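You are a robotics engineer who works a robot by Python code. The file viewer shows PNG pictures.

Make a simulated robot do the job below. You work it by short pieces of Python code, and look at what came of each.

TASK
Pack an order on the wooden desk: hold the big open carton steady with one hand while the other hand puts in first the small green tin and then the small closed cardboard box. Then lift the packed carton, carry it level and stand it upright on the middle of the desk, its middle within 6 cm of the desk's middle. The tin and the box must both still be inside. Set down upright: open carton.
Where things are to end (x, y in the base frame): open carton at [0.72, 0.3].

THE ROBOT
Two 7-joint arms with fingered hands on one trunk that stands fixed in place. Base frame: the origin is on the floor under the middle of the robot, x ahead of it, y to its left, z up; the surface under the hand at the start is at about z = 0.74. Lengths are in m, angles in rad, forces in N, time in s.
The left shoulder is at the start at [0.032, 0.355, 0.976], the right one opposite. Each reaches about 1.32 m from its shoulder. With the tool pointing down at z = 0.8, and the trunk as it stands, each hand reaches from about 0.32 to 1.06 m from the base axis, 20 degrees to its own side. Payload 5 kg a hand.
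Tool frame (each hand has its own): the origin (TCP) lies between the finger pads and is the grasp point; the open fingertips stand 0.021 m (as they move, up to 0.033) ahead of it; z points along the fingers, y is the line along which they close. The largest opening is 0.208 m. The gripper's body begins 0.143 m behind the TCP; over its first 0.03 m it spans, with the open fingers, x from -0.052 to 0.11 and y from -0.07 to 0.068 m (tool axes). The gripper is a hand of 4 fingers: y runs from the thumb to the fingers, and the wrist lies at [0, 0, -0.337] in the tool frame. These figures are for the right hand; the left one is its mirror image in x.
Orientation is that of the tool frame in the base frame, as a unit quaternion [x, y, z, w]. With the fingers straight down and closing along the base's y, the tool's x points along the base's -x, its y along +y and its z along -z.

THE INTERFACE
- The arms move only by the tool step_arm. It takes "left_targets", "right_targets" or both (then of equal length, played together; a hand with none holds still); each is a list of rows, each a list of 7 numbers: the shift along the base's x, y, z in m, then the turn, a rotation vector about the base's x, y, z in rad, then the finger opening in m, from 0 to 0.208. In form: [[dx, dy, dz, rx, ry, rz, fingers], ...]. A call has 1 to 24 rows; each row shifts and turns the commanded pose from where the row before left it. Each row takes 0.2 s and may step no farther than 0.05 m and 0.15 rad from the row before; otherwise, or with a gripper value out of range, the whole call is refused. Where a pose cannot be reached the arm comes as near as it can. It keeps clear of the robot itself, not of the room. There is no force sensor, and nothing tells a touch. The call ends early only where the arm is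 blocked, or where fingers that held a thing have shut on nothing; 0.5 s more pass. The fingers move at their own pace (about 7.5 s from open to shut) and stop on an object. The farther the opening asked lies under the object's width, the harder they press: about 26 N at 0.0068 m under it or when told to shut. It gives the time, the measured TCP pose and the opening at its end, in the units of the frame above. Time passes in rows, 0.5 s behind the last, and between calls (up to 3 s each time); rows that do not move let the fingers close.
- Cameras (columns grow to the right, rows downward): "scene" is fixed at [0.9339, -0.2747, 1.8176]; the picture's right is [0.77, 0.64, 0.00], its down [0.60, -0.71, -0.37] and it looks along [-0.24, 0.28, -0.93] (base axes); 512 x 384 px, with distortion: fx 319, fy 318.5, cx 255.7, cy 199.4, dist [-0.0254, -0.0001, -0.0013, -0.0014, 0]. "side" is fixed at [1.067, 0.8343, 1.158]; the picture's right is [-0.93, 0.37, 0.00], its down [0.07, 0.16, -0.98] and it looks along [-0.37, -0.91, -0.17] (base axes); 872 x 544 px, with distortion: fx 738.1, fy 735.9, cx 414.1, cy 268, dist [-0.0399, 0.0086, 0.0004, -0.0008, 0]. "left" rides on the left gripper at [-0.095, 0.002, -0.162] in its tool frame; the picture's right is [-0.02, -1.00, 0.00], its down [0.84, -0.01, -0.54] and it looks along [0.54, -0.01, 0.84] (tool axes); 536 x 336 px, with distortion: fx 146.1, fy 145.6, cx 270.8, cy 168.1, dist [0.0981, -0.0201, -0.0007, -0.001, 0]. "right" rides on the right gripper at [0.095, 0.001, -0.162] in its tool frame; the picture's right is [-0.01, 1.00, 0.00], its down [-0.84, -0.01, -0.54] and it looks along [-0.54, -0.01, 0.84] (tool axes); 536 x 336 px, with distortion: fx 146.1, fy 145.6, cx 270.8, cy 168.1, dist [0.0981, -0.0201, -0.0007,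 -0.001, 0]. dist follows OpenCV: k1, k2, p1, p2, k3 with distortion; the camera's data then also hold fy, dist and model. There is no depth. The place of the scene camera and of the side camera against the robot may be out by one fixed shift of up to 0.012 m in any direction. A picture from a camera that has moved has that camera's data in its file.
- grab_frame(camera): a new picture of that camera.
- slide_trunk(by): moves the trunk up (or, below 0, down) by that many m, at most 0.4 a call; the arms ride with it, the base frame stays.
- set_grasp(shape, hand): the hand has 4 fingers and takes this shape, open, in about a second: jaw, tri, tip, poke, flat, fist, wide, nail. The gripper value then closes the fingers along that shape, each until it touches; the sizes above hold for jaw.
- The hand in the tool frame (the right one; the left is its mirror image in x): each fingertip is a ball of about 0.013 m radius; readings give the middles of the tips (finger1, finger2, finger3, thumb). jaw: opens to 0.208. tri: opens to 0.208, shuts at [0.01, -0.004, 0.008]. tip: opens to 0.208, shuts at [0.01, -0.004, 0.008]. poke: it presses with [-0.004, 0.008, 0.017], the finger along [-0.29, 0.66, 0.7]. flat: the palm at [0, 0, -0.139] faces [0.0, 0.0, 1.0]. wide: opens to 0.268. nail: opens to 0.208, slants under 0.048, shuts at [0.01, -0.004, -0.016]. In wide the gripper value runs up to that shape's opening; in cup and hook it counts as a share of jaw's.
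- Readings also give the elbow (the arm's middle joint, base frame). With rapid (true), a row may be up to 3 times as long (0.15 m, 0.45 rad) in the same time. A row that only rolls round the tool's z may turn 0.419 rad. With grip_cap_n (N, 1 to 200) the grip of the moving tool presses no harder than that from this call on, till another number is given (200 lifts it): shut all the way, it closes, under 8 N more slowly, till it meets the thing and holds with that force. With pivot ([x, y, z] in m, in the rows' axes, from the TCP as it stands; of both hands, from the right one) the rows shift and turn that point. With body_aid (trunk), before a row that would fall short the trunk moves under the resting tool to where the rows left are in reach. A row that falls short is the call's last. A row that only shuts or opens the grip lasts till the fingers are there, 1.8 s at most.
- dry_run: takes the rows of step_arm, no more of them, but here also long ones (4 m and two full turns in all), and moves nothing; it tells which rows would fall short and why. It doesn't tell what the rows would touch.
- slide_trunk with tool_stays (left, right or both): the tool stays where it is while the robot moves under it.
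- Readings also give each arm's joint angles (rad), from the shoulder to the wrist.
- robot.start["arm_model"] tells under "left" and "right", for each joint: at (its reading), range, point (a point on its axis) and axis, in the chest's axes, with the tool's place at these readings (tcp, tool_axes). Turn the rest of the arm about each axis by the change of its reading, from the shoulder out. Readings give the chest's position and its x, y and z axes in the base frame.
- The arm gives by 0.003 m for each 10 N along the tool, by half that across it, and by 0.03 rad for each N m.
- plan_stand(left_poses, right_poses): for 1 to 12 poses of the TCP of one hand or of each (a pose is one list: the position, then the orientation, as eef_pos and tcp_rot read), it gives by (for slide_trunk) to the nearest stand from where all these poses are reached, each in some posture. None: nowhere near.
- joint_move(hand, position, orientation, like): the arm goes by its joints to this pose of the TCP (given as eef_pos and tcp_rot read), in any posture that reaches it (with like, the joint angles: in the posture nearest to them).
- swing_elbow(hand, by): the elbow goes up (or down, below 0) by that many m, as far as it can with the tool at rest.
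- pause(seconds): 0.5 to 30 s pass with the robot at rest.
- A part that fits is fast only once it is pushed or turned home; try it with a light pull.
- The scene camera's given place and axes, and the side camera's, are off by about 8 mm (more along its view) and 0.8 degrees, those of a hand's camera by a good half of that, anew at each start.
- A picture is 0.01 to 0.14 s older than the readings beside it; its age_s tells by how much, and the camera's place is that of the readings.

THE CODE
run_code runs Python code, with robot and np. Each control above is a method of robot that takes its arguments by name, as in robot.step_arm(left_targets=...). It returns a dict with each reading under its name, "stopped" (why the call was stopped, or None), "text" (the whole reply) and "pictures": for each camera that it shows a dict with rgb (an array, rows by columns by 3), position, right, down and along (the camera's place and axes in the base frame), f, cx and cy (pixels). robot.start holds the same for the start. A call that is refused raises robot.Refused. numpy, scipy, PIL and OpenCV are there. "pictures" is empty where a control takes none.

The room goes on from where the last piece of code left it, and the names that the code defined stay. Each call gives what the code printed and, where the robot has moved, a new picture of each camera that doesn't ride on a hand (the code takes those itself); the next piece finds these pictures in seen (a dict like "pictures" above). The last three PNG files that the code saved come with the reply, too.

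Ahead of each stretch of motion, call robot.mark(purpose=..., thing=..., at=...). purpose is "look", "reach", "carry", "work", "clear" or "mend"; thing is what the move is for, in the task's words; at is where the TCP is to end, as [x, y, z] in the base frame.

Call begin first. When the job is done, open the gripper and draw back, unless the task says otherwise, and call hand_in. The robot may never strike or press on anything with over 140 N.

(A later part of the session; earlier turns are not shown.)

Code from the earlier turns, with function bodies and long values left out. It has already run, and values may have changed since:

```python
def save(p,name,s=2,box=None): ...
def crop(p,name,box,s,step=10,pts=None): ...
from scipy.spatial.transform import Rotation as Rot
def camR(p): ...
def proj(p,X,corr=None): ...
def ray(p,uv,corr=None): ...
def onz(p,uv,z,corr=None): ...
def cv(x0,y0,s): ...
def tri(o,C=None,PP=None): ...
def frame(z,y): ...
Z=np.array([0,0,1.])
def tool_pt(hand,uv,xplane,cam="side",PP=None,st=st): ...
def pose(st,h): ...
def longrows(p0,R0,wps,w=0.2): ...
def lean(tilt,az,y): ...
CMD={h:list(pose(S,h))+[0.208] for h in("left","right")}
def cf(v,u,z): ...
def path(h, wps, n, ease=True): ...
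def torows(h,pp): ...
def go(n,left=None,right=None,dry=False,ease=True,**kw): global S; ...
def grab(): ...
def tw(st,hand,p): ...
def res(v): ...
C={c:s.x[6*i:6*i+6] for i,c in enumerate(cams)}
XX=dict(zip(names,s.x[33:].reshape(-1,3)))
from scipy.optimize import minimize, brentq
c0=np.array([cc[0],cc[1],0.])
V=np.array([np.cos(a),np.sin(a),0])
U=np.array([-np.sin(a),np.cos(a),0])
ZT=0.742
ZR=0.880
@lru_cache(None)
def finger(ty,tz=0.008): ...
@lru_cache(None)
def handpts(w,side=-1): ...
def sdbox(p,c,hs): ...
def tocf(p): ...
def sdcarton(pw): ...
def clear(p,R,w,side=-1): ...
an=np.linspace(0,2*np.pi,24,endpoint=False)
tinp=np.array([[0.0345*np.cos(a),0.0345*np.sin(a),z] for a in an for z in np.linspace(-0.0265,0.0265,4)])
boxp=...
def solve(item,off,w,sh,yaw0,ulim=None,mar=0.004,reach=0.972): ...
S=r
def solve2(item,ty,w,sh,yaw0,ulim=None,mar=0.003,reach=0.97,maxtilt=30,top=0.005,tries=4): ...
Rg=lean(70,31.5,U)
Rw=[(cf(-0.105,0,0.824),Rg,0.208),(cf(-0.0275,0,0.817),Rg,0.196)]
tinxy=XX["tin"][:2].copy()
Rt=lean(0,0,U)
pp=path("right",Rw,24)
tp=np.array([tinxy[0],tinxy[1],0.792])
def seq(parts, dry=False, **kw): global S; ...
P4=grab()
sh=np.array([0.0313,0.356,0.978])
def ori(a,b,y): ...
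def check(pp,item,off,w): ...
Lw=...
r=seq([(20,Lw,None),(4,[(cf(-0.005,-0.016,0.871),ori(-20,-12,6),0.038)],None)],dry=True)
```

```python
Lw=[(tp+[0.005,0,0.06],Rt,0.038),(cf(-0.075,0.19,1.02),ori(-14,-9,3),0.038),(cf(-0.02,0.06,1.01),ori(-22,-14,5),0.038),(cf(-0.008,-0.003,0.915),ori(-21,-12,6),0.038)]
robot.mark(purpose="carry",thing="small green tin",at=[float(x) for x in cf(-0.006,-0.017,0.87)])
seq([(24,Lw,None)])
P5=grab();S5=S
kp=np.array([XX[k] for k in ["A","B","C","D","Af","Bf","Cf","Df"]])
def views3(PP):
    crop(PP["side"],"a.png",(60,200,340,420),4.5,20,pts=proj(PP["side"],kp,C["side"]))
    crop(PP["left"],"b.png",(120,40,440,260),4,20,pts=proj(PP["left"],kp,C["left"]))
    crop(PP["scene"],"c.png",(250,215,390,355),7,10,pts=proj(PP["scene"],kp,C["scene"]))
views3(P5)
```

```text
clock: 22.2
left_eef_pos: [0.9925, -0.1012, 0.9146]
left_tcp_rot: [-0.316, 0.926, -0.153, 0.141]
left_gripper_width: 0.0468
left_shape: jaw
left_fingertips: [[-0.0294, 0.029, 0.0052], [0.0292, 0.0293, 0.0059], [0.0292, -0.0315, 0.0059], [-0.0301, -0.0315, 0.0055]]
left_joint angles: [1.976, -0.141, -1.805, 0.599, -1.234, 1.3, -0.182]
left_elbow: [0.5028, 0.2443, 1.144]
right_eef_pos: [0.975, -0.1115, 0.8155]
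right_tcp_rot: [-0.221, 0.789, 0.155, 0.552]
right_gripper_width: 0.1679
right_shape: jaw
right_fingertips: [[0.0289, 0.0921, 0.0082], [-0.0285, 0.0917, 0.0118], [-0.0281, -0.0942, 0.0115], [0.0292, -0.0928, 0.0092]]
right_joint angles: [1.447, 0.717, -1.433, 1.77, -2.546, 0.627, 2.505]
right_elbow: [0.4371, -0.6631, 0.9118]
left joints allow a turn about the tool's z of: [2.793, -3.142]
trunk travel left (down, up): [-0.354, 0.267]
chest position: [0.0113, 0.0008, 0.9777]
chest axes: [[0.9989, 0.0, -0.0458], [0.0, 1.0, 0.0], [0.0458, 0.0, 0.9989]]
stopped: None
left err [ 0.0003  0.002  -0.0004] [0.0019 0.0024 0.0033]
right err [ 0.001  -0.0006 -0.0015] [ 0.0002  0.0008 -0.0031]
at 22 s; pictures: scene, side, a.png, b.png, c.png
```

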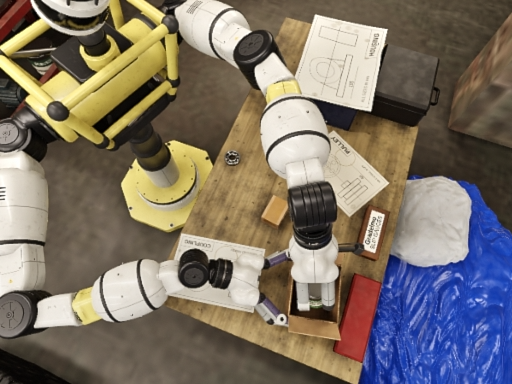

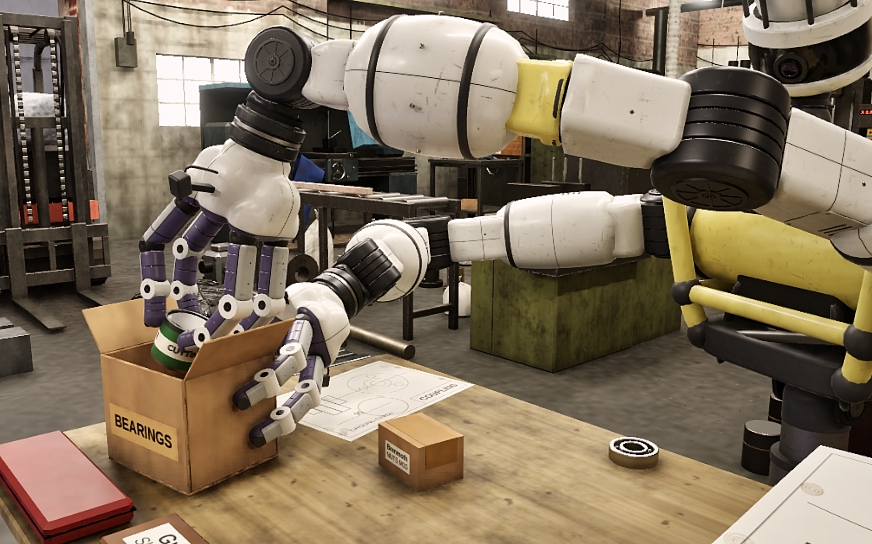

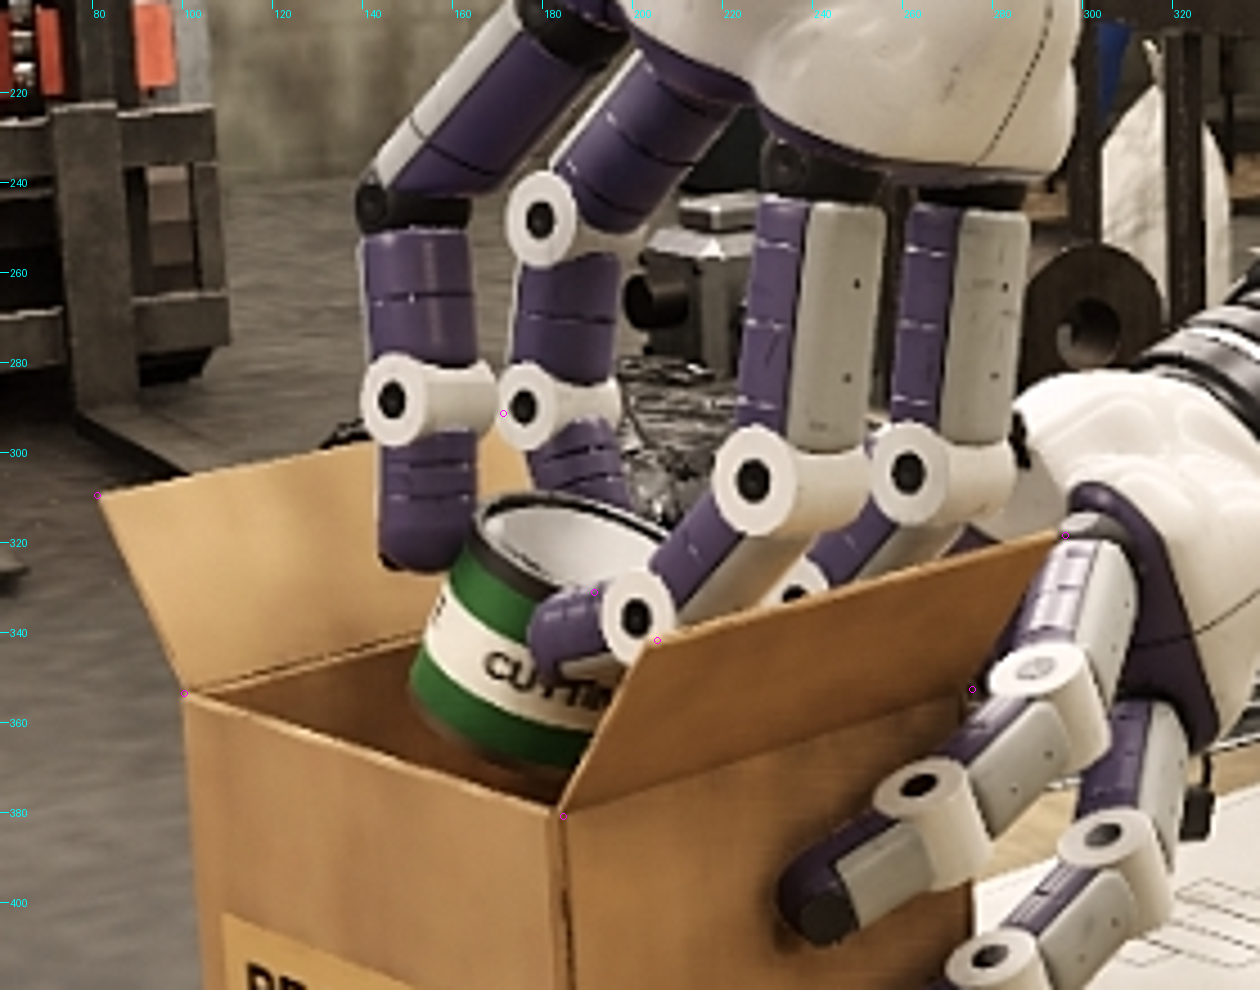

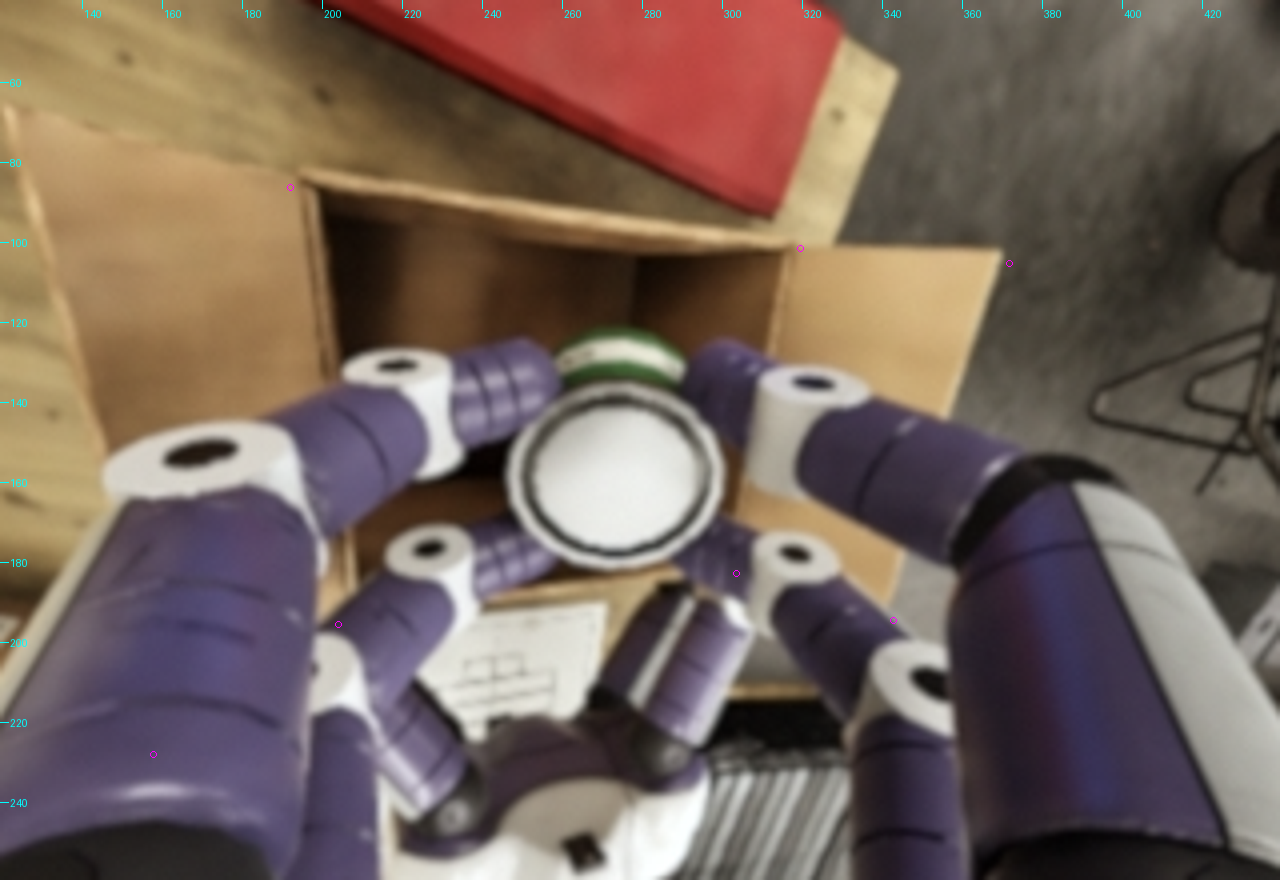

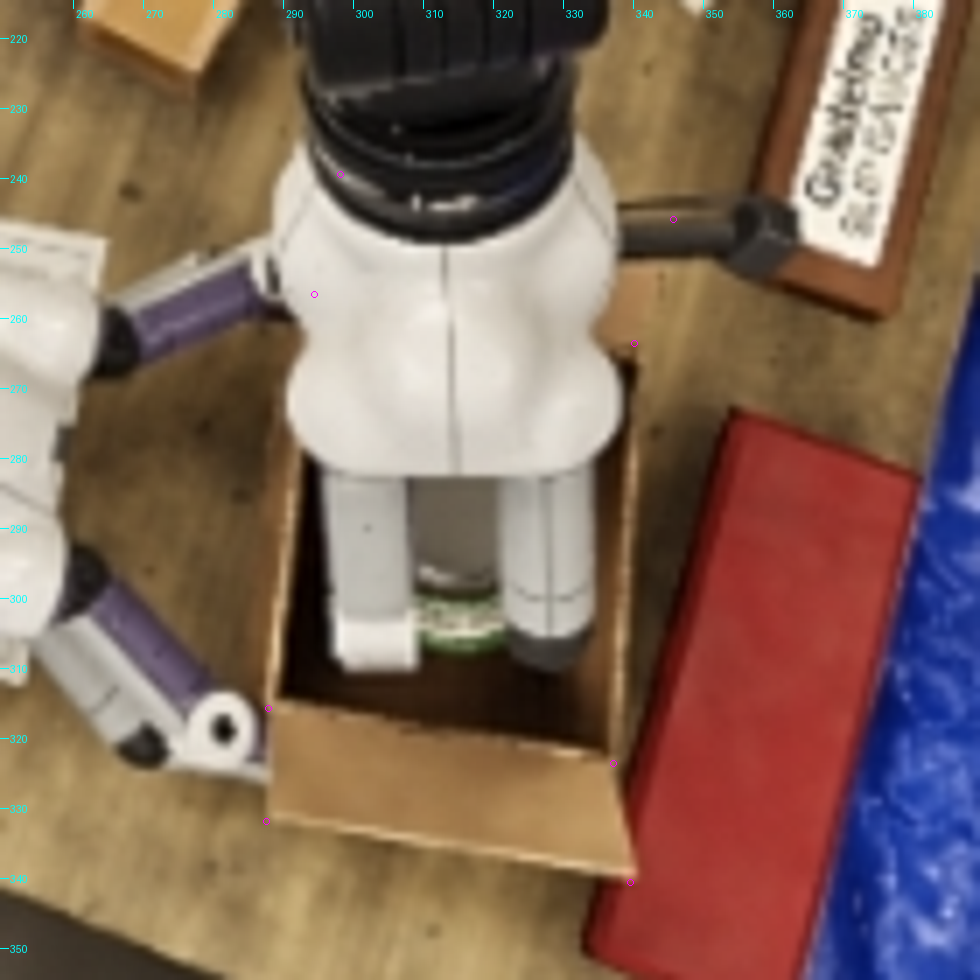

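```python
l=cv(120,40,4)
for n,uv in dict(Bi=(322,190),Ci=(783,252),ABi=(358,580),CDi=(738,480),Bo=(303,172),Co=(795,243),ADi=(560,574)).items(): print(n,tocf(onz(P5["left"],l(*uv),0.88,C["left"])))
e=cv(60,200,4.5)
for n,uv,x in [("mid+",e(753,479),-0.042),("dist+",e(636,618),-0.042),("mid+2",e(908,472),0.016),("dist-",e(392,400),-0.042),("dist-2",e(524,406),0.016),("mid-2",e(539,218),0.016)]:
    print(n,tool_pt("left",uv,x,st=S5))
print(finger(0.036,0.0065))
print(tocf(S5["left_eef_pos"]),tocf(S5["right_eef_pos"]))
print(tocf(tri(dict(left=l(1003,250),side=e(99,497)),C,P5)),tocf(tri(dict(left=l(303,175),side=e(558,815)),C,P5)),tocf(tri(dict(left=l(5,105),side=e(655,640)),C,P5)))
```

```text
Bi [[0.0678 0.0757 0.88  ]]
Ci [[ 0.0668 -0.0769  0.88  ]]
ABi [[-0.0507  0.0768  0.88  ]]
CDi [[-0.0217 -0.0756  0.88  ]]
Bo [[0.0712 0.0796 0.88  ]]
Co [[ 0.0701 -0.0815  0.88  ]]
ADi [[-0.0578  0.0031  0.88  ]]
mid+ [-0.042   0.0738 -0.0689]
dist+ [-0.042   0.0555 -0.0183]
mid+2 [ 0.016   0.0754 -0.0694]
dist- [-0.042  -0.0486 -0.027 ]
dist-2 [ 0.016  -0.0568 -0.0197]
mid-2 [ 0.016  -0.0765 -0.0702]
[[ 0.05   -0.143 ]
 [ 0.0782 -0.0689]
 [ 0.0607 -0.0189]
 [ 0.036   0.0065]]
[[-0.0067 -0.0014  0.9146]] [[-0.027  -0.001   0.8155]]
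[[ 0.069  -0.1191  0.9319]] [[0.0692 0.0807 0.8798]] [[0.0678 0.1203 0.9306]]
at 22 s; pictures: none, as the robot has not moved
```

```python
c0=c0+V*0.003
def sdcarton(pw):
    p=tocf(pw);p[:,:2]=np.abs(p[:,:2]);hv,hu,t=0.0675,0.0825,0.005;zc=(ZT+ZR)/2;hz=(ZR-ZT)/2
    d=np.minimum(sdbox(p,np.array([hv-t/2,0,zc]),np.array([t/2,hu,hz])),sdbox(p,np.array([0,hu-t/2,zc]),np.array([hv,t/2,hz])))
    d=np.minimum(d,p[:,2]-ZT-0.004)
    fd=np.array([0.040,0.051]);fl=np.linalg.norm(fd);fd/=fl
    q=p[:,1:]-[hu-0.001,ZR];pf=np.c_[p[:,0],q@fd,q@[fd[1],-fd[0]]]
    return np.minimum(d,sdbox(pf,np.array([0,fl/2,0]),np.array([hv,fl/2,0.002])))
sol=solve2(tinp,0.0365,0.052,sh,0,(-1,-0.025),mar=0.0012,reach=0.967,top=0.009);print(sol)
pr=cf(*sol[0])-np.array([0.0003,0.0015,-0.0004]);Rr=ori(*sol[1][:3])
check(path("left",[(pr,Rr,0.038)],6),tinp,np.array([0,0,0.0245]),0.045)
parts=[(6,[(pr,Rr,0.038)],None),(2,None,None),(1,[(pr,Rr,0.052)],None),(2,None,None)]
r=seq(parts,dry=True)
if "every row is in reach" in r["text"]:
    robot.mark(purpose="carry",thing="small green tin",at=[float(x) for x in pr])
    seq(parts);P6=grab();S6=S;views3(P6)
```

```text
(array([-0.0047, -0.0164,  0.8718]), array([-19.8, -12.7,   6.4,   0. ,  -0. ]), array([ 0.0007, -0.025 ,  0.8484]), 'drop', 0.076)
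[-0.0106 -0.0042  0.9116] hand 0.0104 item 0.0232 reach 0.959
[-0.0096 -0.007   0.9033] hand 0.0078 item 0.0206 reach 0.961
[-0.0084 -0.0103  0.8936] hand 0.0053 item 0.0174 reach 0.963
[-0.0072 -0.0136  0.8838] hand 0.0033 item 0.0143 reach 0.965
[-0.0062 -0.0164  0.8756] hand 0.0015 item 0.0116 reach 0.966
[-0.0058 -0.0176  0.8722] hand 0.0007 item 0.0105 reach 0.967
left_targets 11 max step 0.01035331294899821 0.005421967951161642
every row is in reach
clock: 25.1
left_eef_pos: [1.0038, -0.1117, 0.8739]
left_tcp_rot: [-0.319, 0.925, -0.145, 0.145]
left_gripper_width: 0.0524
left_shape: jaw
left_fingertips: [[-0.0292, 0.0377, 0.0087], [0.029, 0.0387, 0.0076], [0.0292, -0.0375, 0.0079], [-0.0302, -0.038, 0.0081]]
left_joint angles: [1.923, -0.197, -1.824, 0.518, -1.257, 1.283, -0.195]
left_elbow: [0.5026, 0.2209, 1.1162]
right_eef_pos: [0.975, -0.1116, 0.8155]
right_tcp_rot: [-0.221, 0.789, 0.155, 0.551]
right_gripper_width: 0.1678
right_shape: jaw
right_fingertips: [[0.029, 0.0911, 0.0101], [-0.0289, 0.0914, 0.0123], [-0.0281, -0.0942, 0.0115], [0.0287, -0.0952, 0.0101]]
right_joint angles: [1.447, 0.717, -1.433, 1.77, -2.546, 0.627, 2.503]
right_elbow: [0.4371, -0.6631, 0.9118]
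left joints allow a turn about the tool's z of: [2.793, -3.142]
trunk travel left (down, up): [-0.354, 0.267]
chest position: [0.0112, 0.0008, 0.9777]
chest axes: [[0.999, 0.0, -0.0458], [0.0, 1.0, 0.0], [0.0458, 0.0, 0.999]]
stopped: None
left err [-0.0005  0.0012  0.0017] [-0.0031 -0.0014  0.0023]
right err [ 0.001  -0.0007 -0.0015] [-0.0003  0.0024 -0.0028]
at 25 s; pictures: scene, side, a.png, b.png, c.png
```

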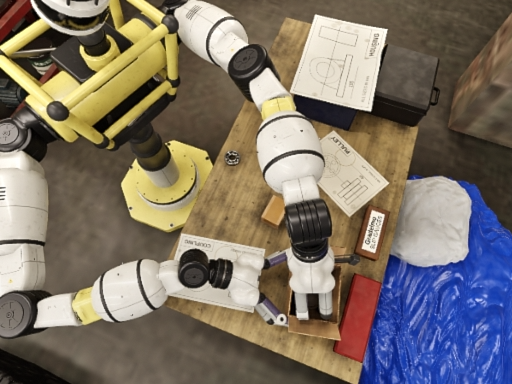

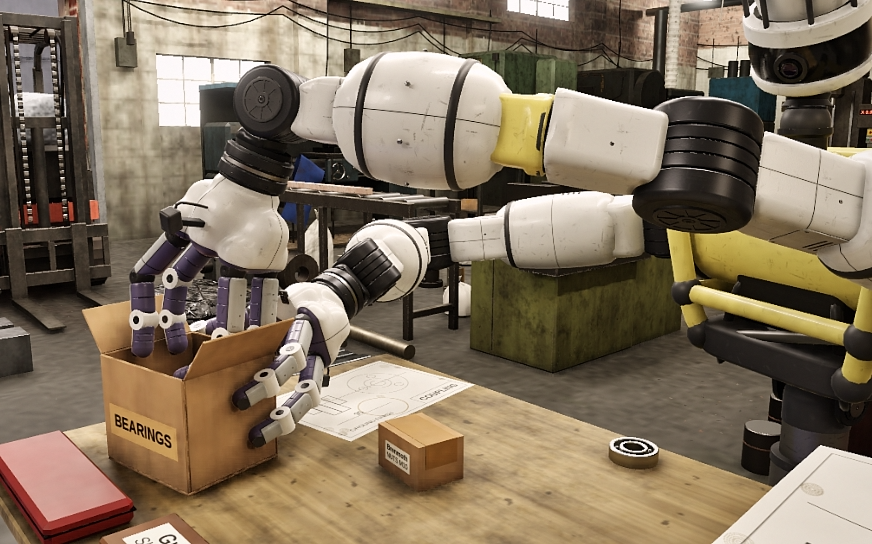

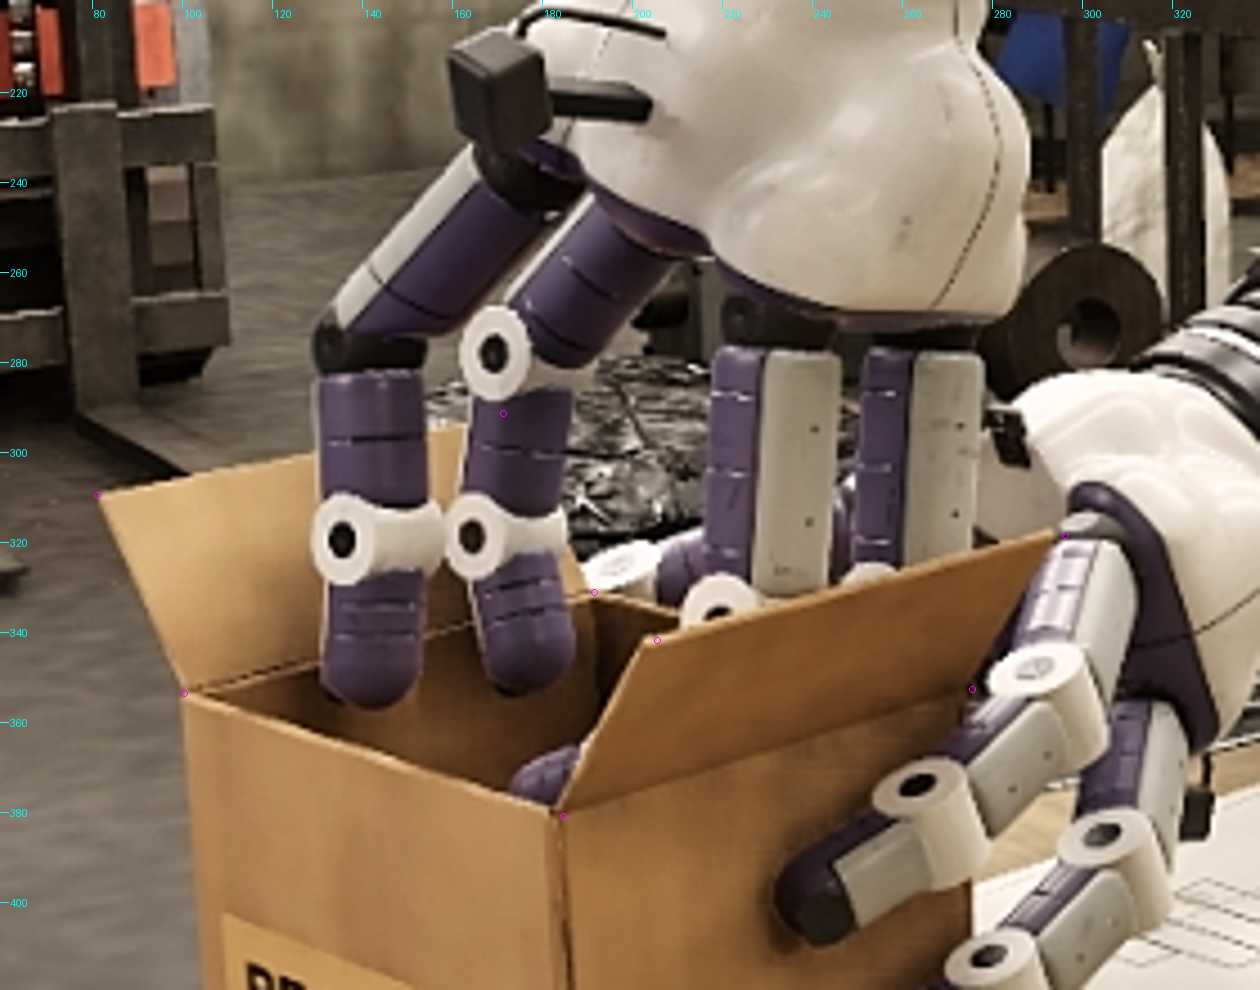

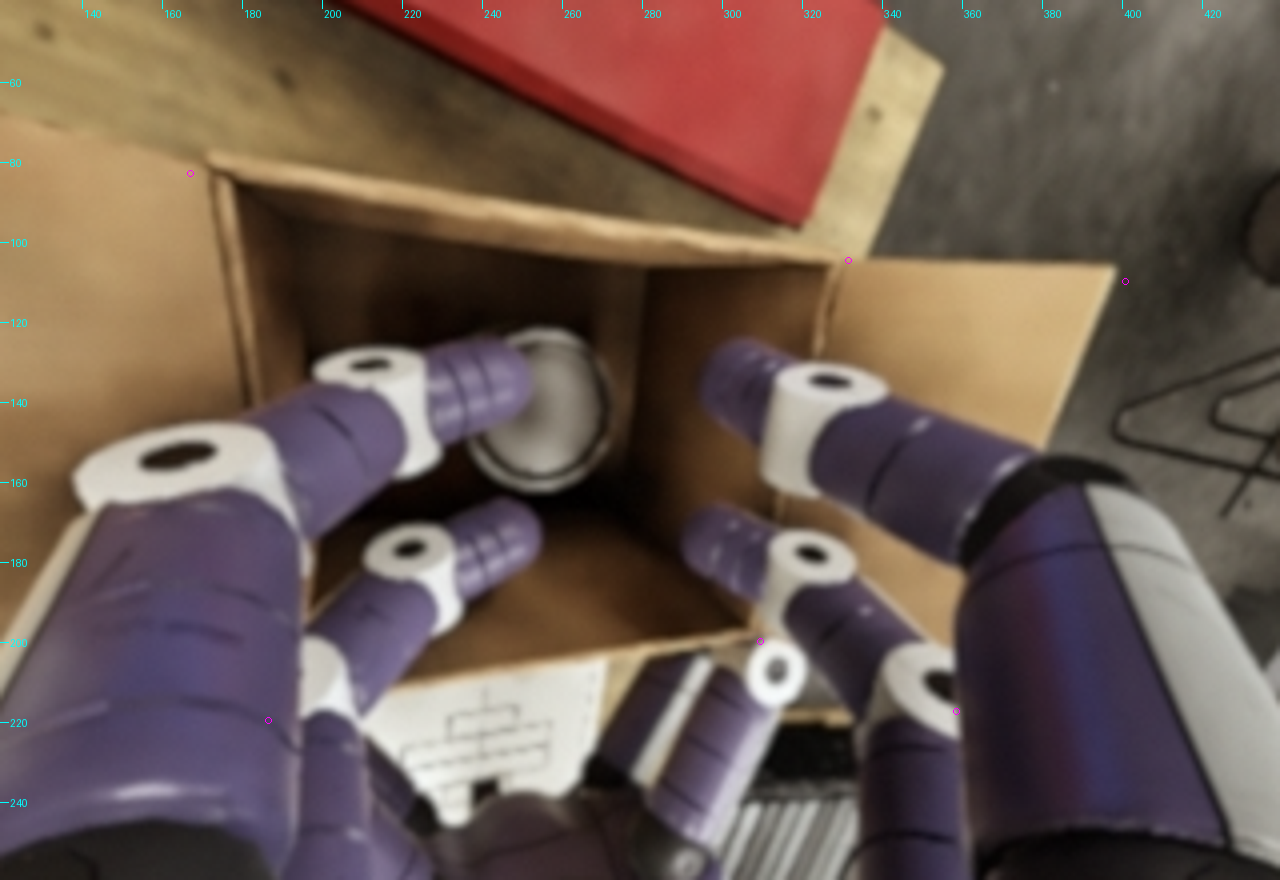

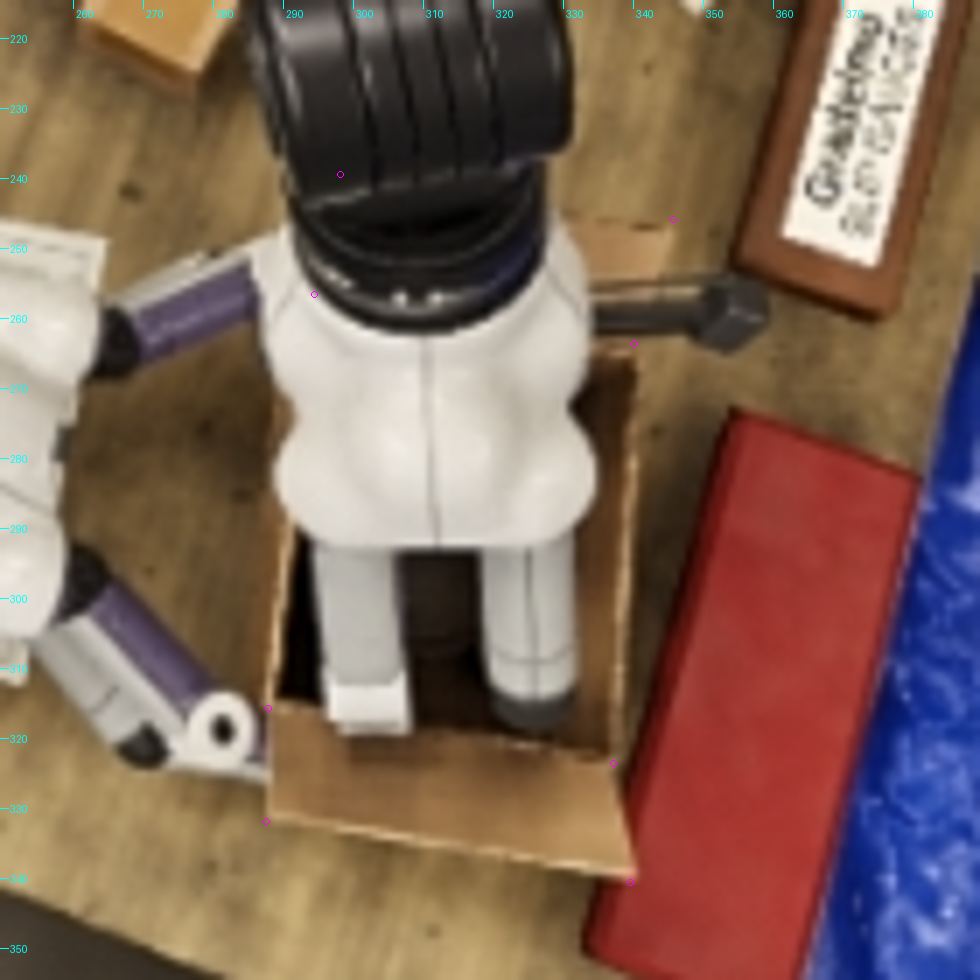

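```python
for uv in[(541,410),(545,326),(540,494),(613,410),(467,425)]: print(tocf(onz(P6["left"],l(*uv),0.799,C["left"])))
bc=np.mean([XX[k] for k in["b1","b2","b3","b4"]],0)+U*0.001;print(bc,tocf(bc))
ya=np.radians(191.5);Rb=lean(0,0,[np.cos(ya),np.sin(ya),0])
Lw=[(cf(-0.012,0.002,0.93),ori(-21,-13,6),0.052),(cf(-0.03,0.06,1.0),ori(-21,-14,14),0.062),(cf(-0.115,0.215,0.98),ori(-6,-4,52),0.082),(np.array([bc[0],bc[1],0.85]),Rb,0.09)]
pp=path("left",Lw,22)
print([round(clear(p,R,round(w,3)).min(),3) for p,R,w in zip(*pp)])
r=seq([(22,Lw,None)],dry=True)
if "every row is in reach" in r["text"]:
    robot.mark(purpose="reach",thing="small closed cardboard box",at=[float(bc[0]),float(bc[1]),0.792])
    seq([(22,Lw,None)]);P7=grab();S7=S
    crop(P7["left"],"b.png",(160,40,460,240),4,20,pts=proj(P7["left"],np.array([XX[k] for k in["b1","b2","b3","b4"]]),C["left"]))
    crop(P7["scene"],"c.png",(250,215,390,355),7,10,pts=proj(P7["scene"],kp,C["scene"]))
```

```text
[[ 0.0024 -0.013   0.799 ]]
[[ 0.0362 -0.0131  0.799 ]]
[[-0.0355 -0.0143  0.799 ]]
[[ 0.0029 -0.046   0.799 ]]
[[-0.0043  0.0178  0.799 ]]
[0.7442 0.0452 0.795 ] [[-0.1449  0.2532  0.795 ]]
[np.float64(0.002), np.float64(0.005), np.float64(0.01), np.float64(0.02), np.float64(0.027), np.float64(0.034), np.float64(0.036), np.float64(0.03), np.float64(0.033), np.float64(0.045), np.float64(0.058), np.float64(0.055), np.float64(0.049), np.float64(0.048), np.float64(0.051), np.float64(0.053), np.float64(0.051), np.float64(0.049), np.float64(0.052), np.float64(0.055), np.float64(0.057), np.float64(0.059)]
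left_targets 22 max step 0.0333801285129904 0.08749842421790578
every row is in reach
clock: 30.0
left_eef_pos: [0.7426, 0.0449, 0.8508]
left_tcp_rot: [0.774, -0.633, 0.002, 0.0]
left_gripper_width: 0.0894
left_shape: jaw
left_fingertips: [[-0.0288, 0.0567, 0.0083], [0.0291, 0.0577, 0.0087], [0.0289, -0.0568, 0.0078], [-0.0296, -0.0566, 0.0084]]
left_joint angles: [2.176, 0.208, -1.986, 1.381, -0.976, 1.429, 1.211]
left_elbow: [0.4697, 0.4274, 1.234]
right_eef_pos: [0.9749, -0.1115, 0.8155]
right_tcp_rot: [-0.221, 0.789, 0.155, 0.551]
right_gripper_width: 0.1674
right_shape: jaw
right_fingertips: [[0.029, 0.0911, 0.0101], [-0.0289, 0.0914, 0.0123], [-0.0281, -0.0942, 0.0115], [0.0287, -0.0952, 0.0101]]
right_joint angles: [1.445, 0.717, -1.431, 1.77, -2.545, 0.627, 2.501]
right_elbow: [0.4371, -0.6631, 0.9118]
left joints allow a turn about the tool's z of: [4.363, -2.094]
trunk travel left (down, up): [-0.354, 0.267]
chest position: [0.0116, 0.0012, 0.9774]
chest axes: [[0.999, 0.0, -0.0455], [0.0, 1.0, 0.0], [0.0455, 0.0, 0.999]]
stopped: None
left err [-0.0016 -0.0003  0.0008] [-0.0025 -0.0031 -0.001 ]
right err [ 0.0009 -0.0006 -0.0015] [-0.0003  0.0024 -0.0028]
at 30 s; pictures: scene, side, b.png, c.png
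```

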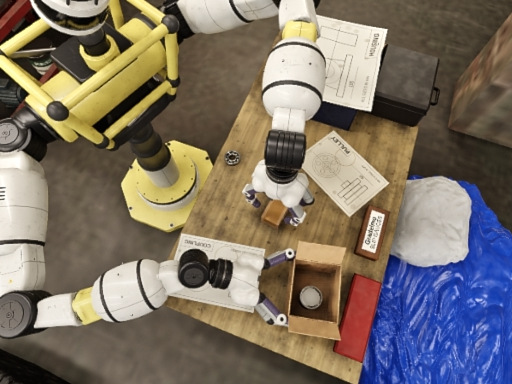

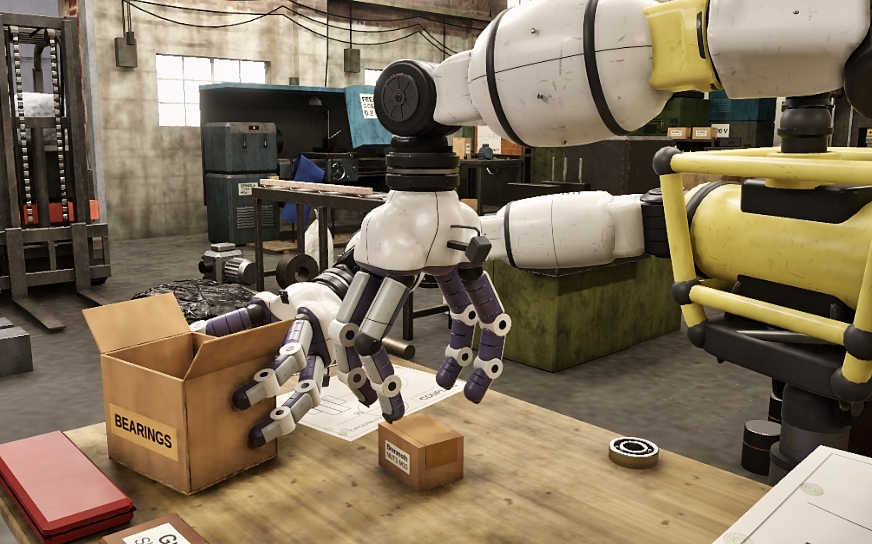

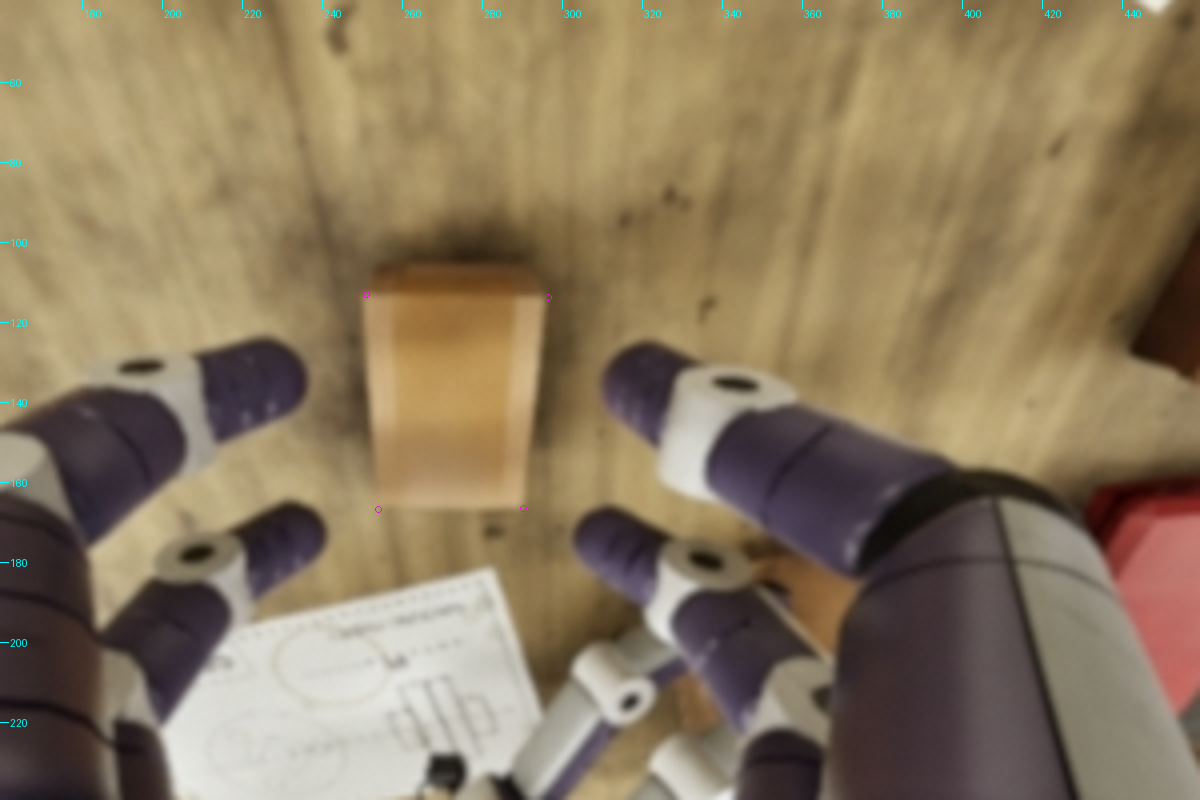

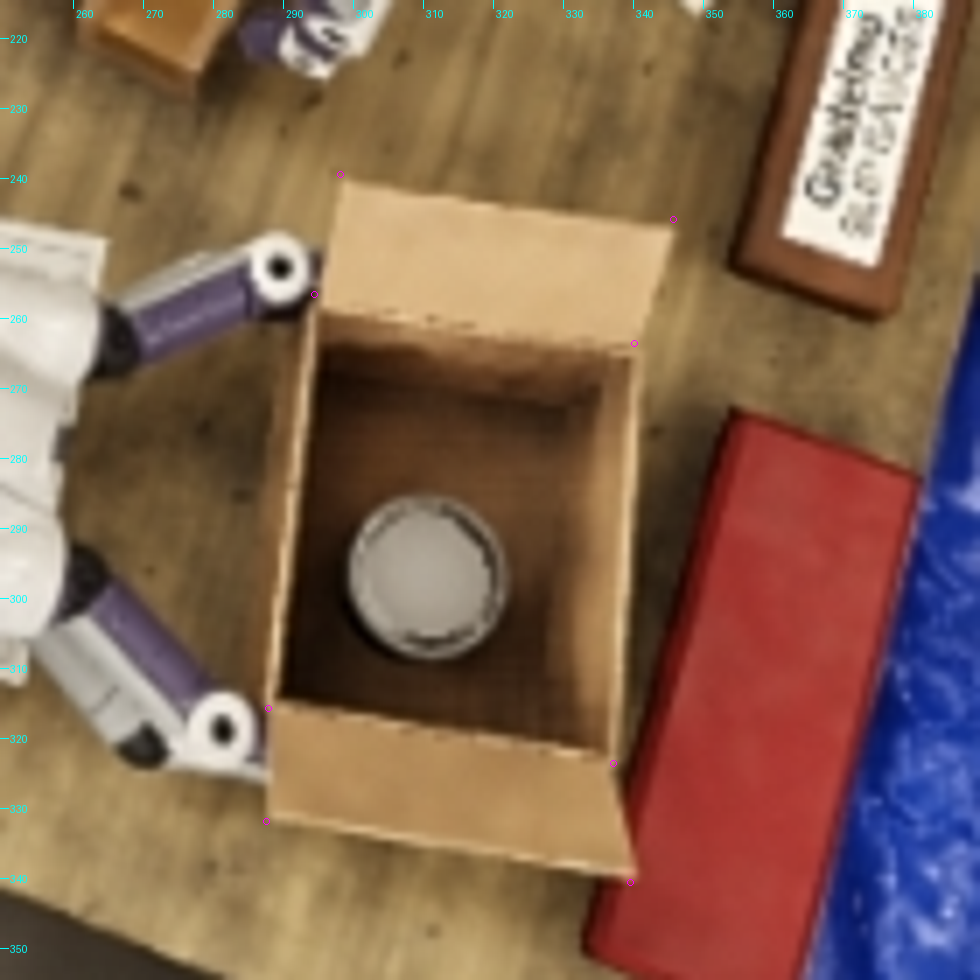

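```python
tn=tocf(onz(P7["scene"],cv(250,215,7)(428,577),0.799,C["scene"]))[0];print(tn)
for rc in(0.967,):
    print(solve2(boxp,0.0455,0.068,sh,0,(-0.017,-0.014),mar=0.002,reach=rc,top=0.008,maxtilt=17))
    print(solve2(boxp,0.0455,0.068,sh,0,(-0.017,-0.014),mar=0.002,reach=rc,top=0.008,maxtilt=30))
Rb2=lean(12,101.5,[np.cos(ya),np.sin(ya),0])
bp=np.array([bc[0],bc[1],0.7945-0.0145])-Rb2.apply([0,0,0.0065])+np.array([0.0008,0.0003,-0.0007])
parts=[(7,[(bp,Rb2,0.084)],None),(6,[(bp,Rb2,0.054)],None),(1,None,None)]
r=seq(parts,dry=True)
if "every row is in reach" in r["text"]:
    robot.mark(purpose="reach",thing="small closed cardboard box",at=[float(x) for x in bp])
    seq(parts);P8=grab();S8=S
    bk=np.array([XX[k] for k in["b1","b2","b3","b4"]])
    crop(P8["left"],"b.png",(160,40,460,240),4,20,pts=proj(P8["left"],bk,C["left"]))
    crop(P8["side"],"a.png",(310,330,550,520),4.5,20,pts=proj(P8["side"],bk,C["side"]))
```

```text
[-0.0009 -0.0156  0.799 ]
(array([-0.0048, -0.012 ,  0.8838]), array([-17.3, -16.3,   7.3,  -5.1,   4.4]), array([-0.0002, -0.017 ,  0.8648]), 'drop', 0.092)
(array([-0.002 , -0.0103,  0.8841]), array([-15. , -19.9,   8.6,   0. ,  -0. ]), array([ 0.0069, -0.017 ,  0.8601]), 'drop', 0.088)
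left_targets 14 max step 0.012726371557700067 0.04141459242020446
every row is in reach
clock: 33.4
left_eef_pos: [0.7447, 0.0451, 0.786]
left_tcp_rot: [0.772, -0.627, -0.08, -0.068]
left_gripper_width: 0.064
left_shape: jaw
left_fingertips: [[-0.0287, 0.0425, 0.0069], [0.0293, 0.0431, 0.007], [0.0292, -0.0416, 0.0068], [-0.03, -0.0415, 0.0066]]
left_joint angles: [2.115, 0.058, -2.065, 1.276, -1.018, 1.529, 1.229]
left_elbow: [0.4848, 0.3518, 1.206]
right_eef_pos: [0.9749, -0.1115, 0.8156]
right_tcp_rot: [-0.223, 0.789, 0.156, 0.551]
right_gripper_width: 0.1675
right_shape: jaw
right_fingertips: [[0.029, 0.0911, 0.0101], [-0.0289, 0.0914, 0.0123], [-0.0281, -0.0942, 0.0115], [0.03, -0.094, 0.0096]]
right_joint angles: [1.445, 0.717, -1.431, 1.77, -2.545, 0.627, 2.501]
right_elbow: [0.4371, -0.6631, 0.9118]
left joints allow a turn about the tool's z of: [4.189, -1.92]
trunk travel left (down, up): [-0.354, 0.267]
chest position: [0.0116, 0.0012, 0.9774]
chest axes: [[0.999, 0.0, -0.0455], [0.0, 1.0, 0.0], [0.0455, 0.0, 0.999]]
stopped: None
left err [-0.0006  0.0009  0.0003] [ 0.0018 -0.0044  0.0053]
right err [ 0.0009 -0.0006 -0.0014] [-0.0009  0.0022  0.0014]
at 33 s; pictures: scene, side, b.png, a.png
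```

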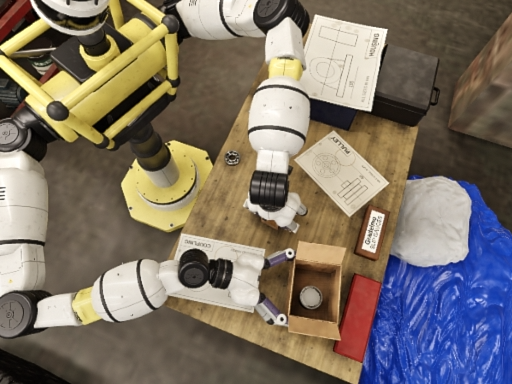

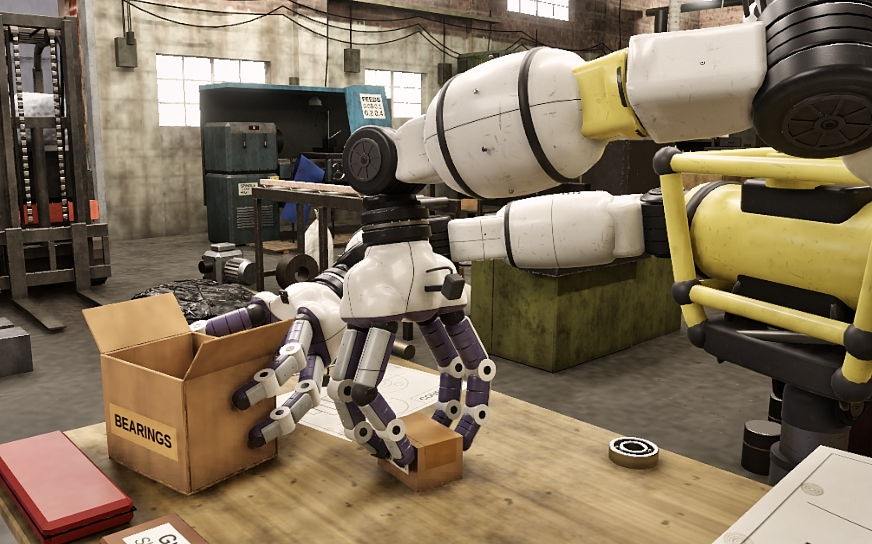

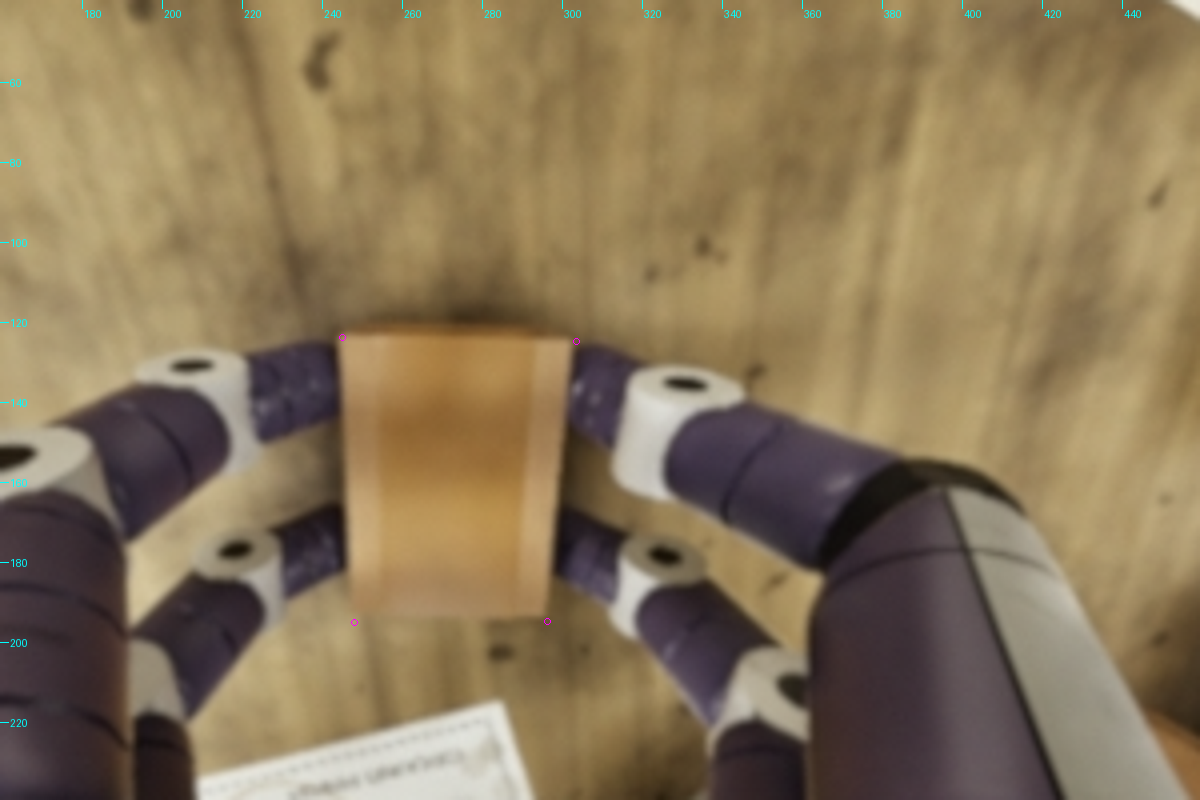

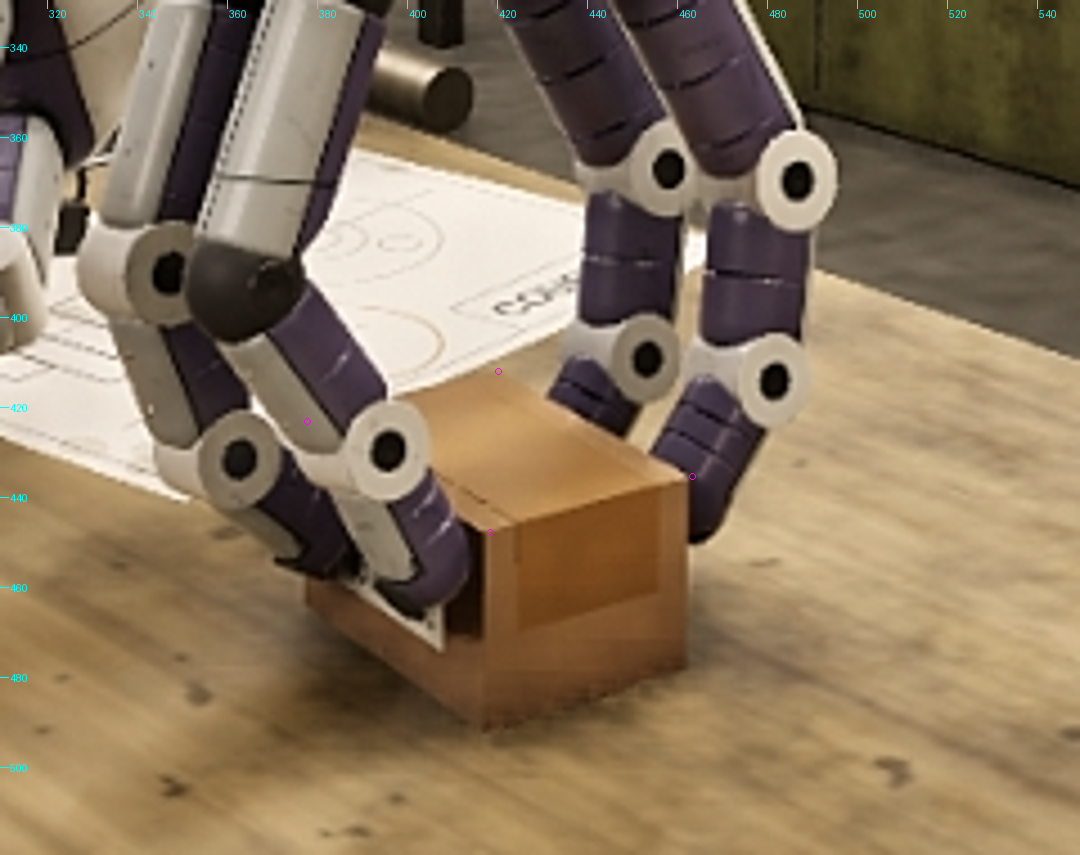

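```python
p8,R8=pose(S8,"left")
bcen=np.array([bc[0],bc[1],0.768]);boff=R8.inv().apply(bcen-p8);bit=(R8.inv()*Rb).apply(boxp)
def un(x): return cf(*x[:3]),ori(*np.degrees(x[3:]))
def con(x):
    p,R=un(x);c=tocf(p+R.apply(boff))[0]
    return np.concatenate([clear(p,R,0.069)-0.002,sdcarton(p+R.apply(bit+boff))-0.005,[0.967-np.linalg.norm(p+R.apply([0,0,-0.337])-sh),c[0]+0.002,0.002-c[0],c[1]+0.023,-0.019-c[1]]])*100
o=minimize(lambda x:x[2]*100,[0,-0.01,0.9,-0.3,-0.25,0.1],constraints=dict(type="ineq",fun=con),method="SLSQP")
print(o.x[:3],np.degrees(o.x[3:]),con(o.x).min());pr2,Rr2=un(o.x);print(tocf(pr2+Rr2.apply(boff)),(pr2+Rr2.apply(bit+boff))[:,2].min())
Lw=[(bp+[0.0,0,0.06],Rb2,0.054),(cf(-0.11,0.205,1.005),ori(-5,-11,48),0.054),(cf(-0.025,0.06,1.015),ori(-21,-16,12),0.054),(cf(-0.008,-0.004,0.925),ori(-20,-14.5,7),0.054)]
check(path("left",Lw,24),bit,boff,0.064)
r=seq([(20,Lw,None),(4,[(pr2,Rr2,0.054)],None)],dry=True)
pp=path("left",Lw,24)
ok=min(min(clear(p,R,0.064).min(),sdcarton(p+R.apply(bit+boff)).min()) for p,R,_ in list(zip(*pp))[3:])
print(ok)
if "every row is in reach" in r["text"] and ok>0.008:
    robot.mark(purpose="carry",thing="small closed cardboard box",at=[float(x) for x in pr2])
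    seq([(24,Lw,None)]);P9=grab();S9=S;views3(P9)
```

```text
[-0.0002 -0.0184  1.0543] [-2596.2588  -635.8553 -4551.1959] -3.52836976280288e-05
[[ 0.002  -0.023   1.0716]] 1.0302319553238708
[-0.1445  0.2517  0.7906] hand 0.0177 item -0.0001 reach 0.834
[-0.1445  0.2517  0.8025] hand 0.0296 item 0.0118 reach 0.836
[-0.1445  0.2517  0.8213] hand 0.0484 item 0.0306 reach 0.839
[-0.1445  0.2517  0.8465] hand 0.0492 item 0.0558 reach 0.844
[-0.143   0.2497  0.8766] hand 0.0468 item 0.0839 reach 0.839
[-0.1389  0.2444  0.91  ] hand 0.0522 item 0.0935 reach 0.839
[-0.1331  0.2367  0.9431] hand 0.0551 item 0.0831 reach 0.843
[-0.126   0.2272  0.9723] hand 0.0627 item 0.0716 reach 0.849
[-0.1183  0.2167  0.9941] hand 0.0683 item 0.0674 reach 0.854
[-0.1107  0.206   1.0047] hand 0.0711 item 0.0637 reach 0.855
[-0.1024  0.1939  1.0071] hand 0.0687 item 0.0556 reach 0.857
[-0.0921  0.1786  1.0092] hand 0.0675 item 0.0479 reach 0.863
[-0.0805  0.1607  1.0109] hand 0.0698 item 0.0434 reach 0.871
[-0.0683  0.1411  1.0123] hand 0.0693 item 0.0385 reach 0.881
[-0.056   0.1207  1.0135] hand 0.0540 item 0.0318 reach 0.891
[-0.0445  0.1002  1.0143] hand 0.0439 item 0.0275 reach 0.902
[-0.0343  0.0806  1.0148] hand 0.0416 item 0.0316 reach 0.911
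[-0.0261  0.0627  1.015 ] hand 0.0457 item 0.0468 reach 0.919
[-0.02    0.0463  1.0091] hand 0.0475 item 0.0571 reach 0.933
[-0.0151  0.0303  0.9898] hand 0.0379 item 0.0559 reach 0.944
[-0.0115  0.0156  0.9643] hand 0.0292 item 0.0307 reach 0.951
[-0.0094  0.0052  0.9435] hand 0.0249 item 0.0119 reach 0.956
[-0.0084 -0.0013  0.9303] hand 0.0191 item 0.0081 reach 0.959
[-0.008 -0.004  0.925] hand 0.0164 item 0.0085 reach 0.961
left_targets 24 max step 0.04296153338341432 0.9405783960809884
left hand would fall short: row 24 (row 24: the arm would meet the other arm; short by 0.006 m and 0.14 rad; the last pose is in reach with the trunk moved by -0.15 m; with body_aid the robot looks for a place from which the rows are in reach)
0.008113876643194838
at 33 s; pictures: scene, side
```

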